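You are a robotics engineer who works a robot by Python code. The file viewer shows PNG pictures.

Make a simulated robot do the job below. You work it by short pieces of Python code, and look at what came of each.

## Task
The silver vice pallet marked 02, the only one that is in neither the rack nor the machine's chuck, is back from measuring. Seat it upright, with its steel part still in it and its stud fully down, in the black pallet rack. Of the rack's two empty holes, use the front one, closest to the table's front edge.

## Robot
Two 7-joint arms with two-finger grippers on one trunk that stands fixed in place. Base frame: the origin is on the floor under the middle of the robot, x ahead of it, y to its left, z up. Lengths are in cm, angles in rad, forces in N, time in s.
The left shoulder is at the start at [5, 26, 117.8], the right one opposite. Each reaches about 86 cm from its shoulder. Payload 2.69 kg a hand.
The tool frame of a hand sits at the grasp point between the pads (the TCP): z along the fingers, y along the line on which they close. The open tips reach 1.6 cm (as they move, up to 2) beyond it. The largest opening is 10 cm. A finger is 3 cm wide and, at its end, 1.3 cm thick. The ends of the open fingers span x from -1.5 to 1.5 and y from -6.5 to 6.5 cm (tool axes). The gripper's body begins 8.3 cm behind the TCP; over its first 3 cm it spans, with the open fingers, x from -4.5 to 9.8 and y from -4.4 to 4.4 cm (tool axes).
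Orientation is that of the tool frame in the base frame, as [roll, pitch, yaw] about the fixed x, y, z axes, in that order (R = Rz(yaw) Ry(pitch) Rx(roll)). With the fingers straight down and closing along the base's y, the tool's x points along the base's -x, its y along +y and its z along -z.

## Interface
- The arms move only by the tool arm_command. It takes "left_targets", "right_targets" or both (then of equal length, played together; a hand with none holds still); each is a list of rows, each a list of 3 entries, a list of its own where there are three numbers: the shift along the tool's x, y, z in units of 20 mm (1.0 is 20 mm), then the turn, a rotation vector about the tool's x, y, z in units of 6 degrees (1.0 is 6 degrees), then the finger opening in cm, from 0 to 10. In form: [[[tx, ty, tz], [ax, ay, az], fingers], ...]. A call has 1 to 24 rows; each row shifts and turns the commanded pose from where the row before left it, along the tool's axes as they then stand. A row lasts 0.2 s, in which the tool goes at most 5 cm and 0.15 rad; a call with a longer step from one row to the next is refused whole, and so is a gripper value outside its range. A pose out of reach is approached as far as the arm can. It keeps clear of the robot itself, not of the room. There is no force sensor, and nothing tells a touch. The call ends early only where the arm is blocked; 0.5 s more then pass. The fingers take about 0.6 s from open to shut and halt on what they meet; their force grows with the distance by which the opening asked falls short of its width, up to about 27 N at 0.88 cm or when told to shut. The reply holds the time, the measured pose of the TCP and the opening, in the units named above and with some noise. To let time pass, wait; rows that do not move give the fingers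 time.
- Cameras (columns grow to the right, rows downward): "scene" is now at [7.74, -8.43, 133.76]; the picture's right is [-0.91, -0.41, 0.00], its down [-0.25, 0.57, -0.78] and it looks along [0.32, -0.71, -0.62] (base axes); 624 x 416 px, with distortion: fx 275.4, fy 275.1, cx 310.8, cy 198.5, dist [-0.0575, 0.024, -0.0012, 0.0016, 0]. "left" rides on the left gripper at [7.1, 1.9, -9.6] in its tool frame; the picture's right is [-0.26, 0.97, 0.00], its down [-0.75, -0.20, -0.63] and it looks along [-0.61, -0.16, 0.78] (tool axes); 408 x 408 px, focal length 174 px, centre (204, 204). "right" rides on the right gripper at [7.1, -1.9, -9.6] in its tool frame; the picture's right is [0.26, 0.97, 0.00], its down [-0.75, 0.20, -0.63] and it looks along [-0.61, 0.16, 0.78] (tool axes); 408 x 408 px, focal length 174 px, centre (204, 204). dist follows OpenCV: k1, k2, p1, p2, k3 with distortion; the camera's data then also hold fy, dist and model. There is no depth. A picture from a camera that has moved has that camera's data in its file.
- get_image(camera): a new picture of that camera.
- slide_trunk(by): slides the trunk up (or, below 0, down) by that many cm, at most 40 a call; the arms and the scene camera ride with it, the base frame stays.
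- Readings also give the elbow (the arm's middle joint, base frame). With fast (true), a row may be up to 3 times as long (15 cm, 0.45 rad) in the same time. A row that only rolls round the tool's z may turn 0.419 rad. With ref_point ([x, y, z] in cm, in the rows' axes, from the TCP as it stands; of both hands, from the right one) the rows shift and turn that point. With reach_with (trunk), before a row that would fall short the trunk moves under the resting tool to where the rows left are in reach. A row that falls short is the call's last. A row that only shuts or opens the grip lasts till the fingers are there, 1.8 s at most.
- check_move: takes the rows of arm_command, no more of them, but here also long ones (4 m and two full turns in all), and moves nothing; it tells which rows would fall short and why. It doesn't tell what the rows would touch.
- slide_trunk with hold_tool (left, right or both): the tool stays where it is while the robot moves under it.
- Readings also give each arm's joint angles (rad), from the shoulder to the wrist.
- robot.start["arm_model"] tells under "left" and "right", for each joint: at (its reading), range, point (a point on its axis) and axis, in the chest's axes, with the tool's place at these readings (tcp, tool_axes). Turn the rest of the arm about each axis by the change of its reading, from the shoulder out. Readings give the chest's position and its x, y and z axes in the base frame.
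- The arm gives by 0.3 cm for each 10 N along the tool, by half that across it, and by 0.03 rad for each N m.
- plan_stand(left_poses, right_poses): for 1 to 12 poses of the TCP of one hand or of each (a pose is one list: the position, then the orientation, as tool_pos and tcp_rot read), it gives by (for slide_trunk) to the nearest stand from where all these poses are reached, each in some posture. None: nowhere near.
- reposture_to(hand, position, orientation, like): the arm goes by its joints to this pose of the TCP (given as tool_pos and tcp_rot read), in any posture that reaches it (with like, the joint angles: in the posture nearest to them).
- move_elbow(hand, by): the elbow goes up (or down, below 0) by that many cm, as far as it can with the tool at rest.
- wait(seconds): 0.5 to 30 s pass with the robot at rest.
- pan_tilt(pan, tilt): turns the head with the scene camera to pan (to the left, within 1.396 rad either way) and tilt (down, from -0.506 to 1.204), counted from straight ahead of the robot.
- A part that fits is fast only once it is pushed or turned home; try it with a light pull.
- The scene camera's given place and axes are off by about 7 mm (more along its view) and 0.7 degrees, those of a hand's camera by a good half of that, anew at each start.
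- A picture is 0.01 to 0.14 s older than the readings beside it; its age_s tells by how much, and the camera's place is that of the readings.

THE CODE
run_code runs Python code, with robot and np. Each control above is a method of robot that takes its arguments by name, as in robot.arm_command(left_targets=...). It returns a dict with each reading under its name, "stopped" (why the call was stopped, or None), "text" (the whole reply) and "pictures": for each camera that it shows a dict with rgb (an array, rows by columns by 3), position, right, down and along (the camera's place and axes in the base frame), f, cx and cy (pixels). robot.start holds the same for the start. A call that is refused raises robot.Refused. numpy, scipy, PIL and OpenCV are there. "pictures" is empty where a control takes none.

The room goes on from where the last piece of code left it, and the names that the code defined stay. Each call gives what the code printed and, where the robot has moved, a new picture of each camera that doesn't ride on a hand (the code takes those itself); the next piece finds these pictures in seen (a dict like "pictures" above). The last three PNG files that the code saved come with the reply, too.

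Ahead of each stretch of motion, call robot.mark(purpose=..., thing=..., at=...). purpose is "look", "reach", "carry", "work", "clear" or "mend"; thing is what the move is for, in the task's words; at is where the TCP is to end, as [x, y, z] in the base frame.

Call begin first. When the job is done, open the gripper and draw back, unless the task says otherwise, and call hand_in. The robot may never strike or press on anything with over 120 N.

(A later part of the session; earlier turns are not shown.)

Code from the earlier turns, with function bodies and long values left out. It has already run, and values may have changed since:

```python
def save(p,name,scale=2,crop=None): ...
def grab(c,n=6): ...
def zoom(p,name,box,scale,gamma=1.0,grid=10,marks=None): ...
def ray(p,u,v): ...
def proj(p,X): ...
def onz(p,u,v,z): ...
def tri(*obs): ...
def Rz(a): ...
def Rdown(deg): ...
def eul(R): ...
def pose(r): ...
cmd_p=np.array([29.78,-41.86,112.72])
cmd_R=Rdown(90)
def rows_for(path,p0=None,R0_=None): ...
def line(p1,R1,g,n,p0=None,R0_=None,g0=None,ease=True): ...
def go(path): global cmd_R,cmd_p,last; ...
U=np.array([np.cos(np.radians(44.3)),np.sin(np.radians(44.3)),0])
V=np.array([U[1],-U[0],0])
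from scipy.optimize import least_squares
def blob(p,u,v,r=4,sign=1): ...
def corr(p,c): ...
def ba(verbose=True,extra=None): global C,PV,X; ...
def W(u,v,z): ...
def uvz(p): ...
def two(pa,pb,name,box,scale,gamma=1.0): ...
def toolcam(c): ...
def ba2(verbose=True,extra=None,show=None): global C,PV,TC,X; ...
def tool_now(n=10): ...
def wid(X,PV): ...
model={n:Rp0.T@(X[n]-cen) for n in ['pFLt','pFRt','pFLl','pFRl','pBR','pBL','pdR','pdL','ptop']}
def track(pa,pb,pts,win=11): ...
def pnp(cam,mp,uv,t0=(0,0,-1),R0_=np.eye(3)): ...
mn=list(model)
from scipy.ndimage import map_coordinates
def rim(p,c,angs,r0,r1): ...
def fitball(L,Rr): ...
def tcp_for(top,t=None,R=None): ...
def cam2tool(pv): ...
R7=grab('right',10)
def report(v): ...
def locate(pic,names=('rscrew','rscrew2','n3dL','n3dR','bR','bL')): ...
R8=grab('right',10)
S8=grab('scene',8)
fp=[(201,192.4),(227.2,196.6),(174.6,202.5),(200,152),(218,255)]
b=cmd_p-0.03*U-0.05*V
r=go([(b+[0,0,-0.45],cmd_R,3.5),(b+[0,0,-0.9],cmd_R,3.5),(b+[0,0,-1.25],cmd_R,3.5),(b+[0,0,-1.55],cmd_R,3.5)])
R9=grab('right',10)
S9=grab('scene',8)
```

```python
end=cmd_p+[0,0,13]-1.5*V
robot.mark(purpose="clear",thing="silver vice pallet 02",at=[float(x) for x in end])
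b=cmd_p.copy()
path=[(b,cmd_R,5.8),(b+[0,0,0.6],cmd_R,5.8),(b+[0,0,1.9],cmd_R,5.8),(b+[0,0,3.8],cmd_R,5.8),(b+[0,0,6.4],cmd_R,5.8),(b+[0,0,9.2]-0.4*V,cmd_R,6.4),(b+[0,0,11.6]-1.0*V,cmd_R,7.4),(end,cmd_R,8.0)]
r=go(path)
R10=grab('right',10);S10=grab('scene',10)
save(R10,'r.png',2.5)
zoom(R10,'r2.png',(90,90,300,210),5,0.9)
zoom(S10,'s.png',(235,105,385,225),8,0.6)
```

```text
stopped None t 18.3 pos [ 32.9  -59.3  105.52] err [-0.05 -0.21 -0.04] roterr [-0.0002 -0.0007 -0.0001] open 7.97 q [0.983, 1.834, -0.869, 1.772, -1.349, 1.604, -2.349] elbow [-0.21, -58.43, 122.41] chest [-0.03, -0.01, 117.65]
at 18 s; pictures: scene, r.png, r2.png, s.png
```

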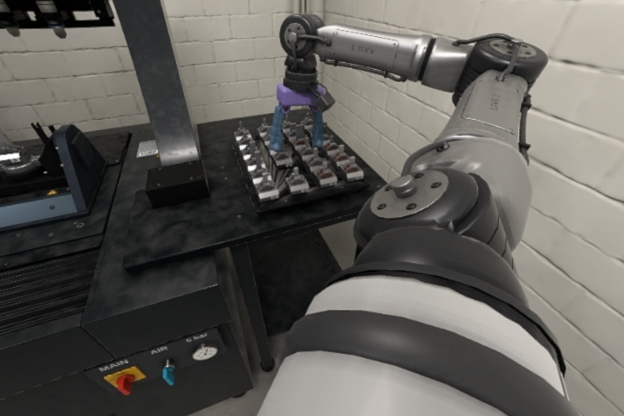

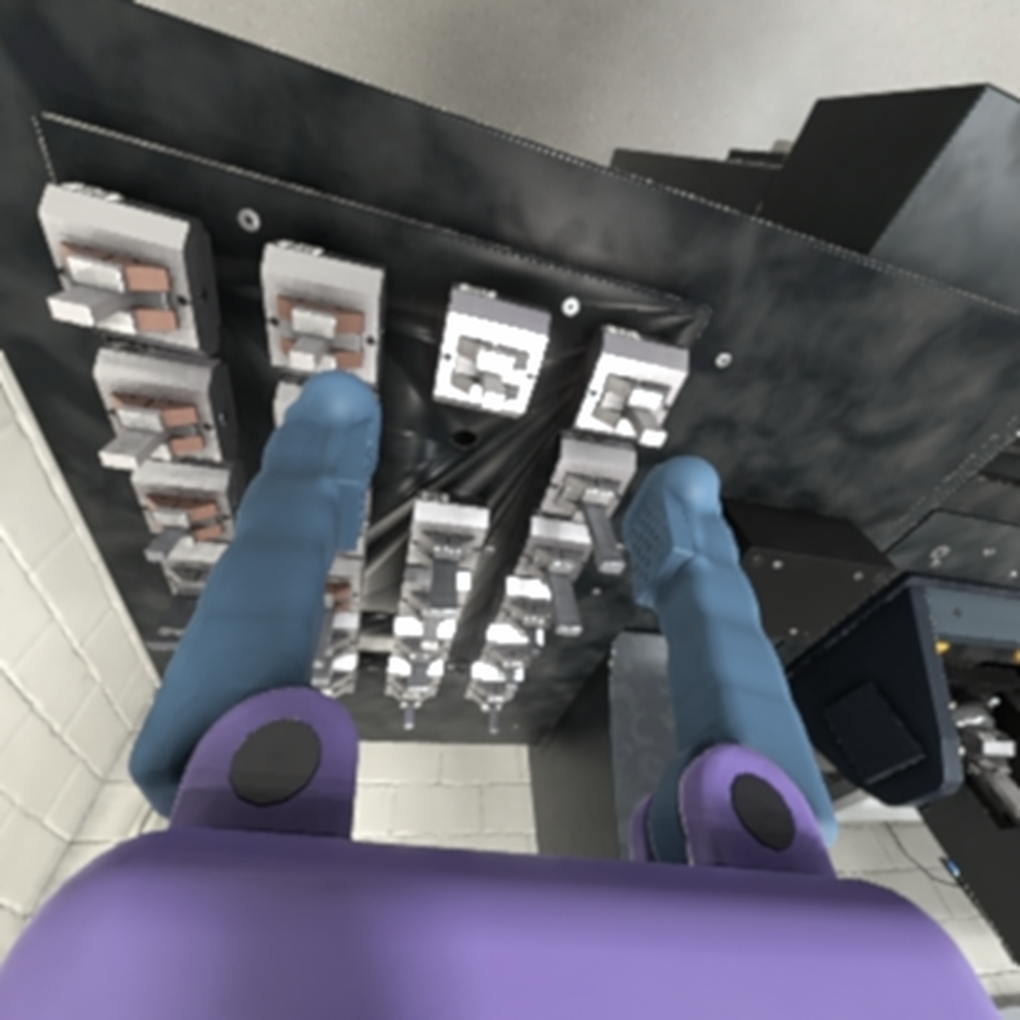

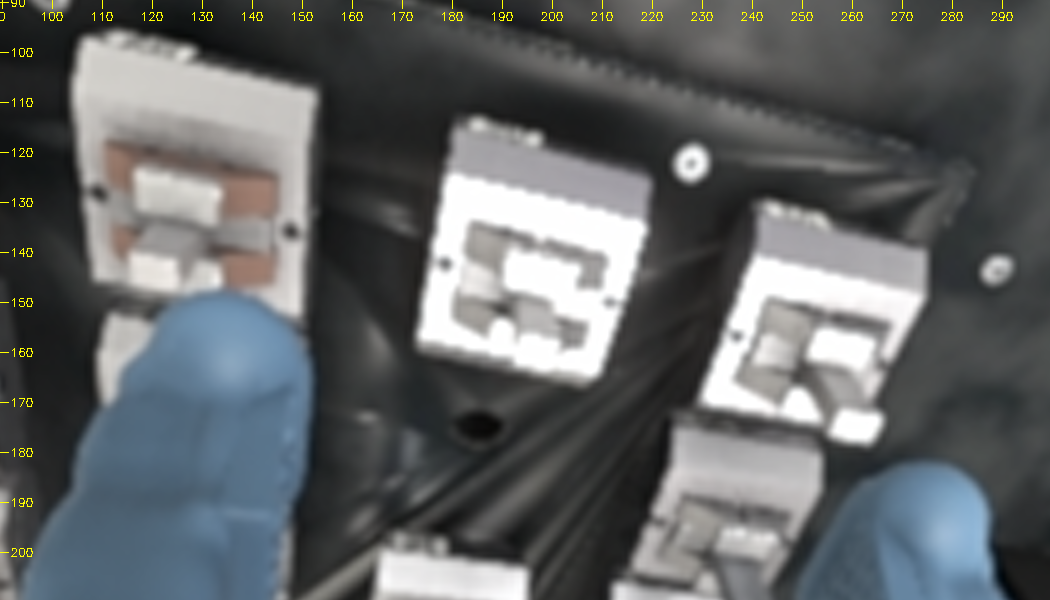

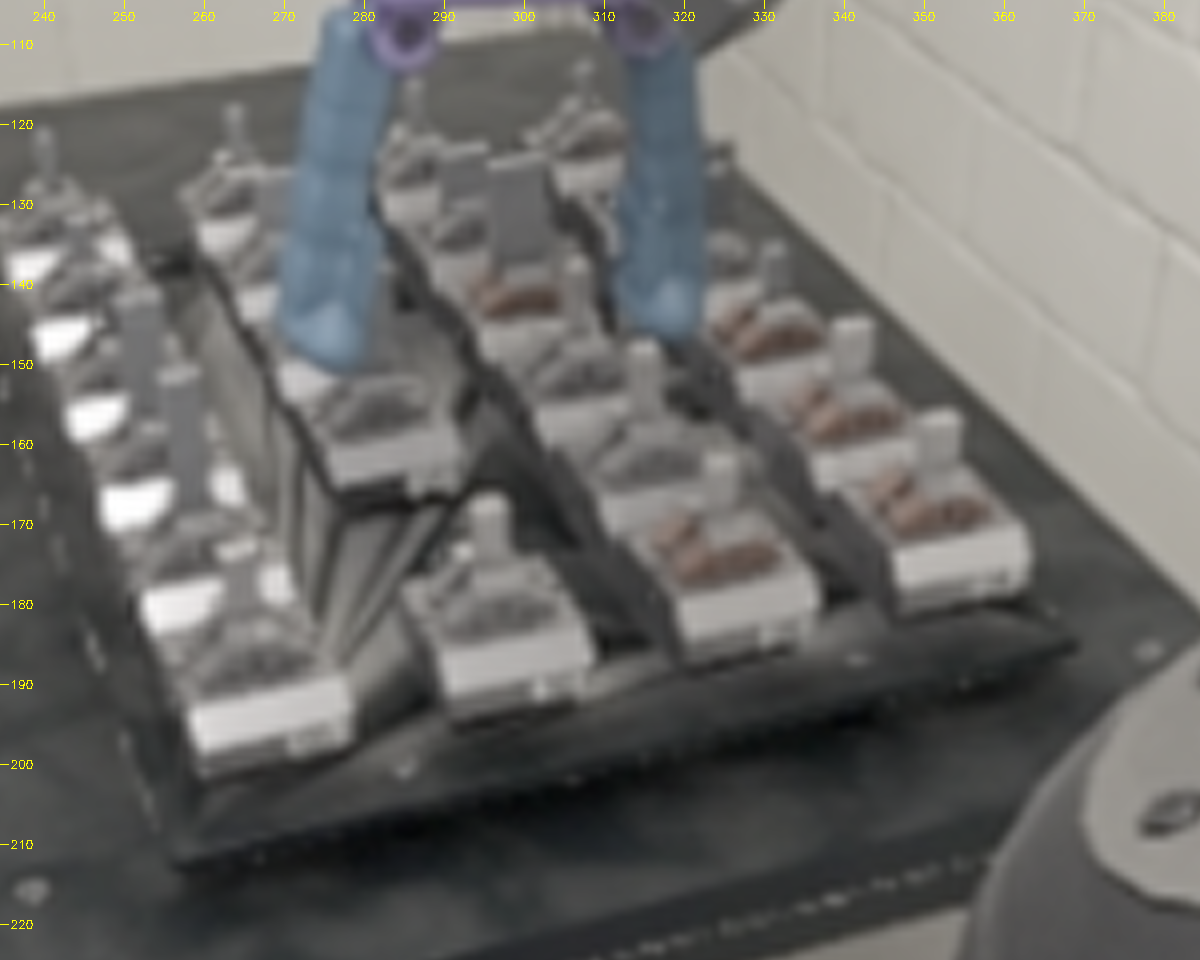

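```python
PV['R10']=locate(R10,('rscrew','rscrew2','n3dL','n3dR','bR','bL'))
uv10={'pFRl':(180,115.2),'pFLl':(220.2,124.6),'pFRt':(178.3,123.8),'pFLt':(219,134),'pBR':(172.8,158.7),'pBL':(209.5,166.4),'pdR':(178.5,142.2),'pdL':(211.6,150)}
t,Q,e=pnp(PV['R10'],[model[n] for n in uv10],list(uv10.values()),W(-17.8,66.9,93.3),Rdown(45))
print('top centre',uvz(t),'tilt',np.degrees(np.arccos(-Q[2,2])).round(1),'res',round(e,2),'neighbour tops',X['n1dR'][2].round(2))
# chamfer's upper front edge of the front row in the scene picture, against the line through the neighbours
g=S10['rgb'].mean(2); Sc=corr(S10,C['s']); out=[]
for xs in ([262,265,268,271,274],[293,296,299,302,305],[323,326,329,332],[350,353,356,359]):
    zs=[]
    for x in xs:
        y0=192.5-(x-258)*0.222; yy=np.arange(y0-2.5,y0+3,0.05); v=map_coordinates(g,[yy,np.full_like(yy,x)],order=3); y=yy[np.argmax(np.gradient(v))]
        o,d=ray(Sc,x,y); zs.append((o+d*(64.85-o@V)/(d@V))[2])
    out.append(round(float(np.median(zs)),2))
print('front row edge heights (01, 02, 03, 04)',out)
```

```text
locate res [  1.3   0.6  -4.2 -11.9  -4.1  -0.   12.3   3.    0.2  -0.3  -0.2  -0. ]
top centre [-18.18  66.62  94.35] tilt 5.1 res 0.48 neighbour tops 93.28
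front row edge heights (01, 02, 03, 04) [93.19, 93.24, 93.4, 93.46]
at 18 s; pictures: none, as the robot has not moved
```

```python
lm={'rscrew':blob(R10,227.8,122,5),'rscrew2':blob(R10,99,87.2,7),'n3dL':blob(R10,147.7,135.8,2,-1),'n3dR':blob(R10,109.3,128,2,-1),'n1dR':blob(R10,236.8,156.7,2,-1),'tscrew':blob(R10,289,143.5,5),'bR':blob(R10,310.5,225.2,3),'bL':blob(R10,342.7,230,3),'hole2':(185.3,174.7)}
pv=corr(R10,C['r'])
s=least_squares(lambda x:np.r_[((proj(corr(pv,x),[X[n] for n in lm])-np.array(list(lm.values())))/0.3).ravel(),x[:3]/0.15,x[3:]/0.003],np.zeros(6),loss='soft_l1')
print((s.fun[:-6]*0.3).round(1),s.x.round(3)); PV['R10']=corr(pv,s.x)
uv10['ptop']=(196.3,159.8)
t,Q,e=pnp(PV['R10'],[model[n] for n in uv10],list(uv10.values()),W(-17.8,66.9,93.3),Rdown(45))
print('top centre',uvz(t),'tilt',np.degrees(np.arccos(-Q[2,2])).round(1),'res',round(e,2))
up=[W(-17.8,66.94,93.29)+Rdown(45)@model[n] for n in mn]
zoom(R10,'r.png',(160,105,235,180),13,1.0,marks=proj(PV['R10'],up))
zoom(S10,'s.png',(250,150,370,210),10,0.7)
```

```text
[-0.2 -0.1  0.5  0.1  0.  -0.3 -1.  -0.1  4.3  1.8 -0.2  0.2  0.2 -0.1
  0.  -0.1 -0.2  0. ] [-0.012 -0.004 -0.02  -0.002 -0.001 -0.   ]
top centre [-17.86  66.73  93.87] tilt 1.8 res 0.75
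at 18 s; pictures: r.png, s.png
```

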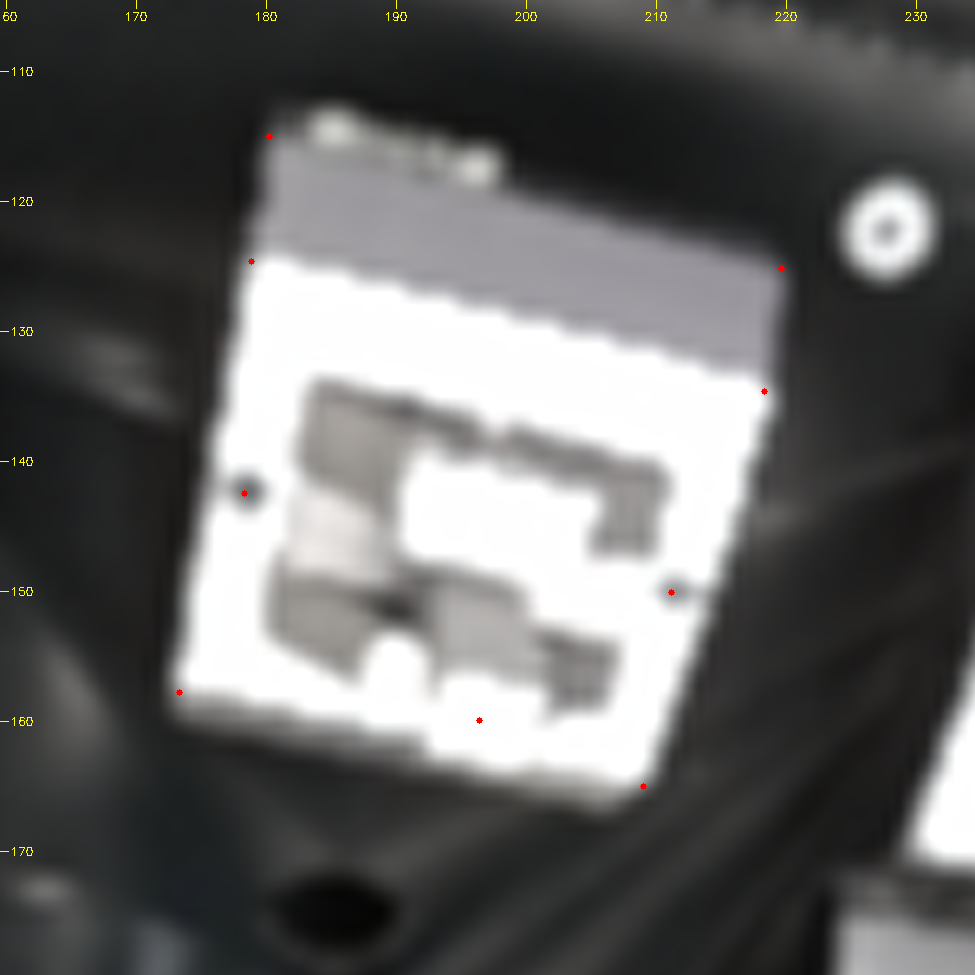

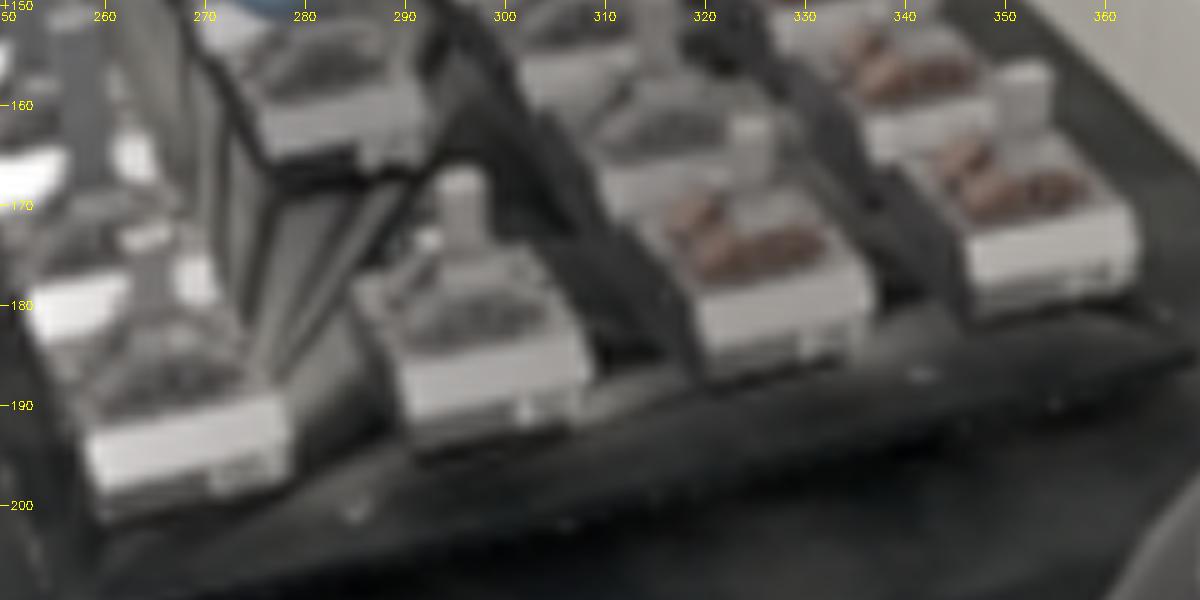

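Request:
hand_in()

```text
Handed in.
```

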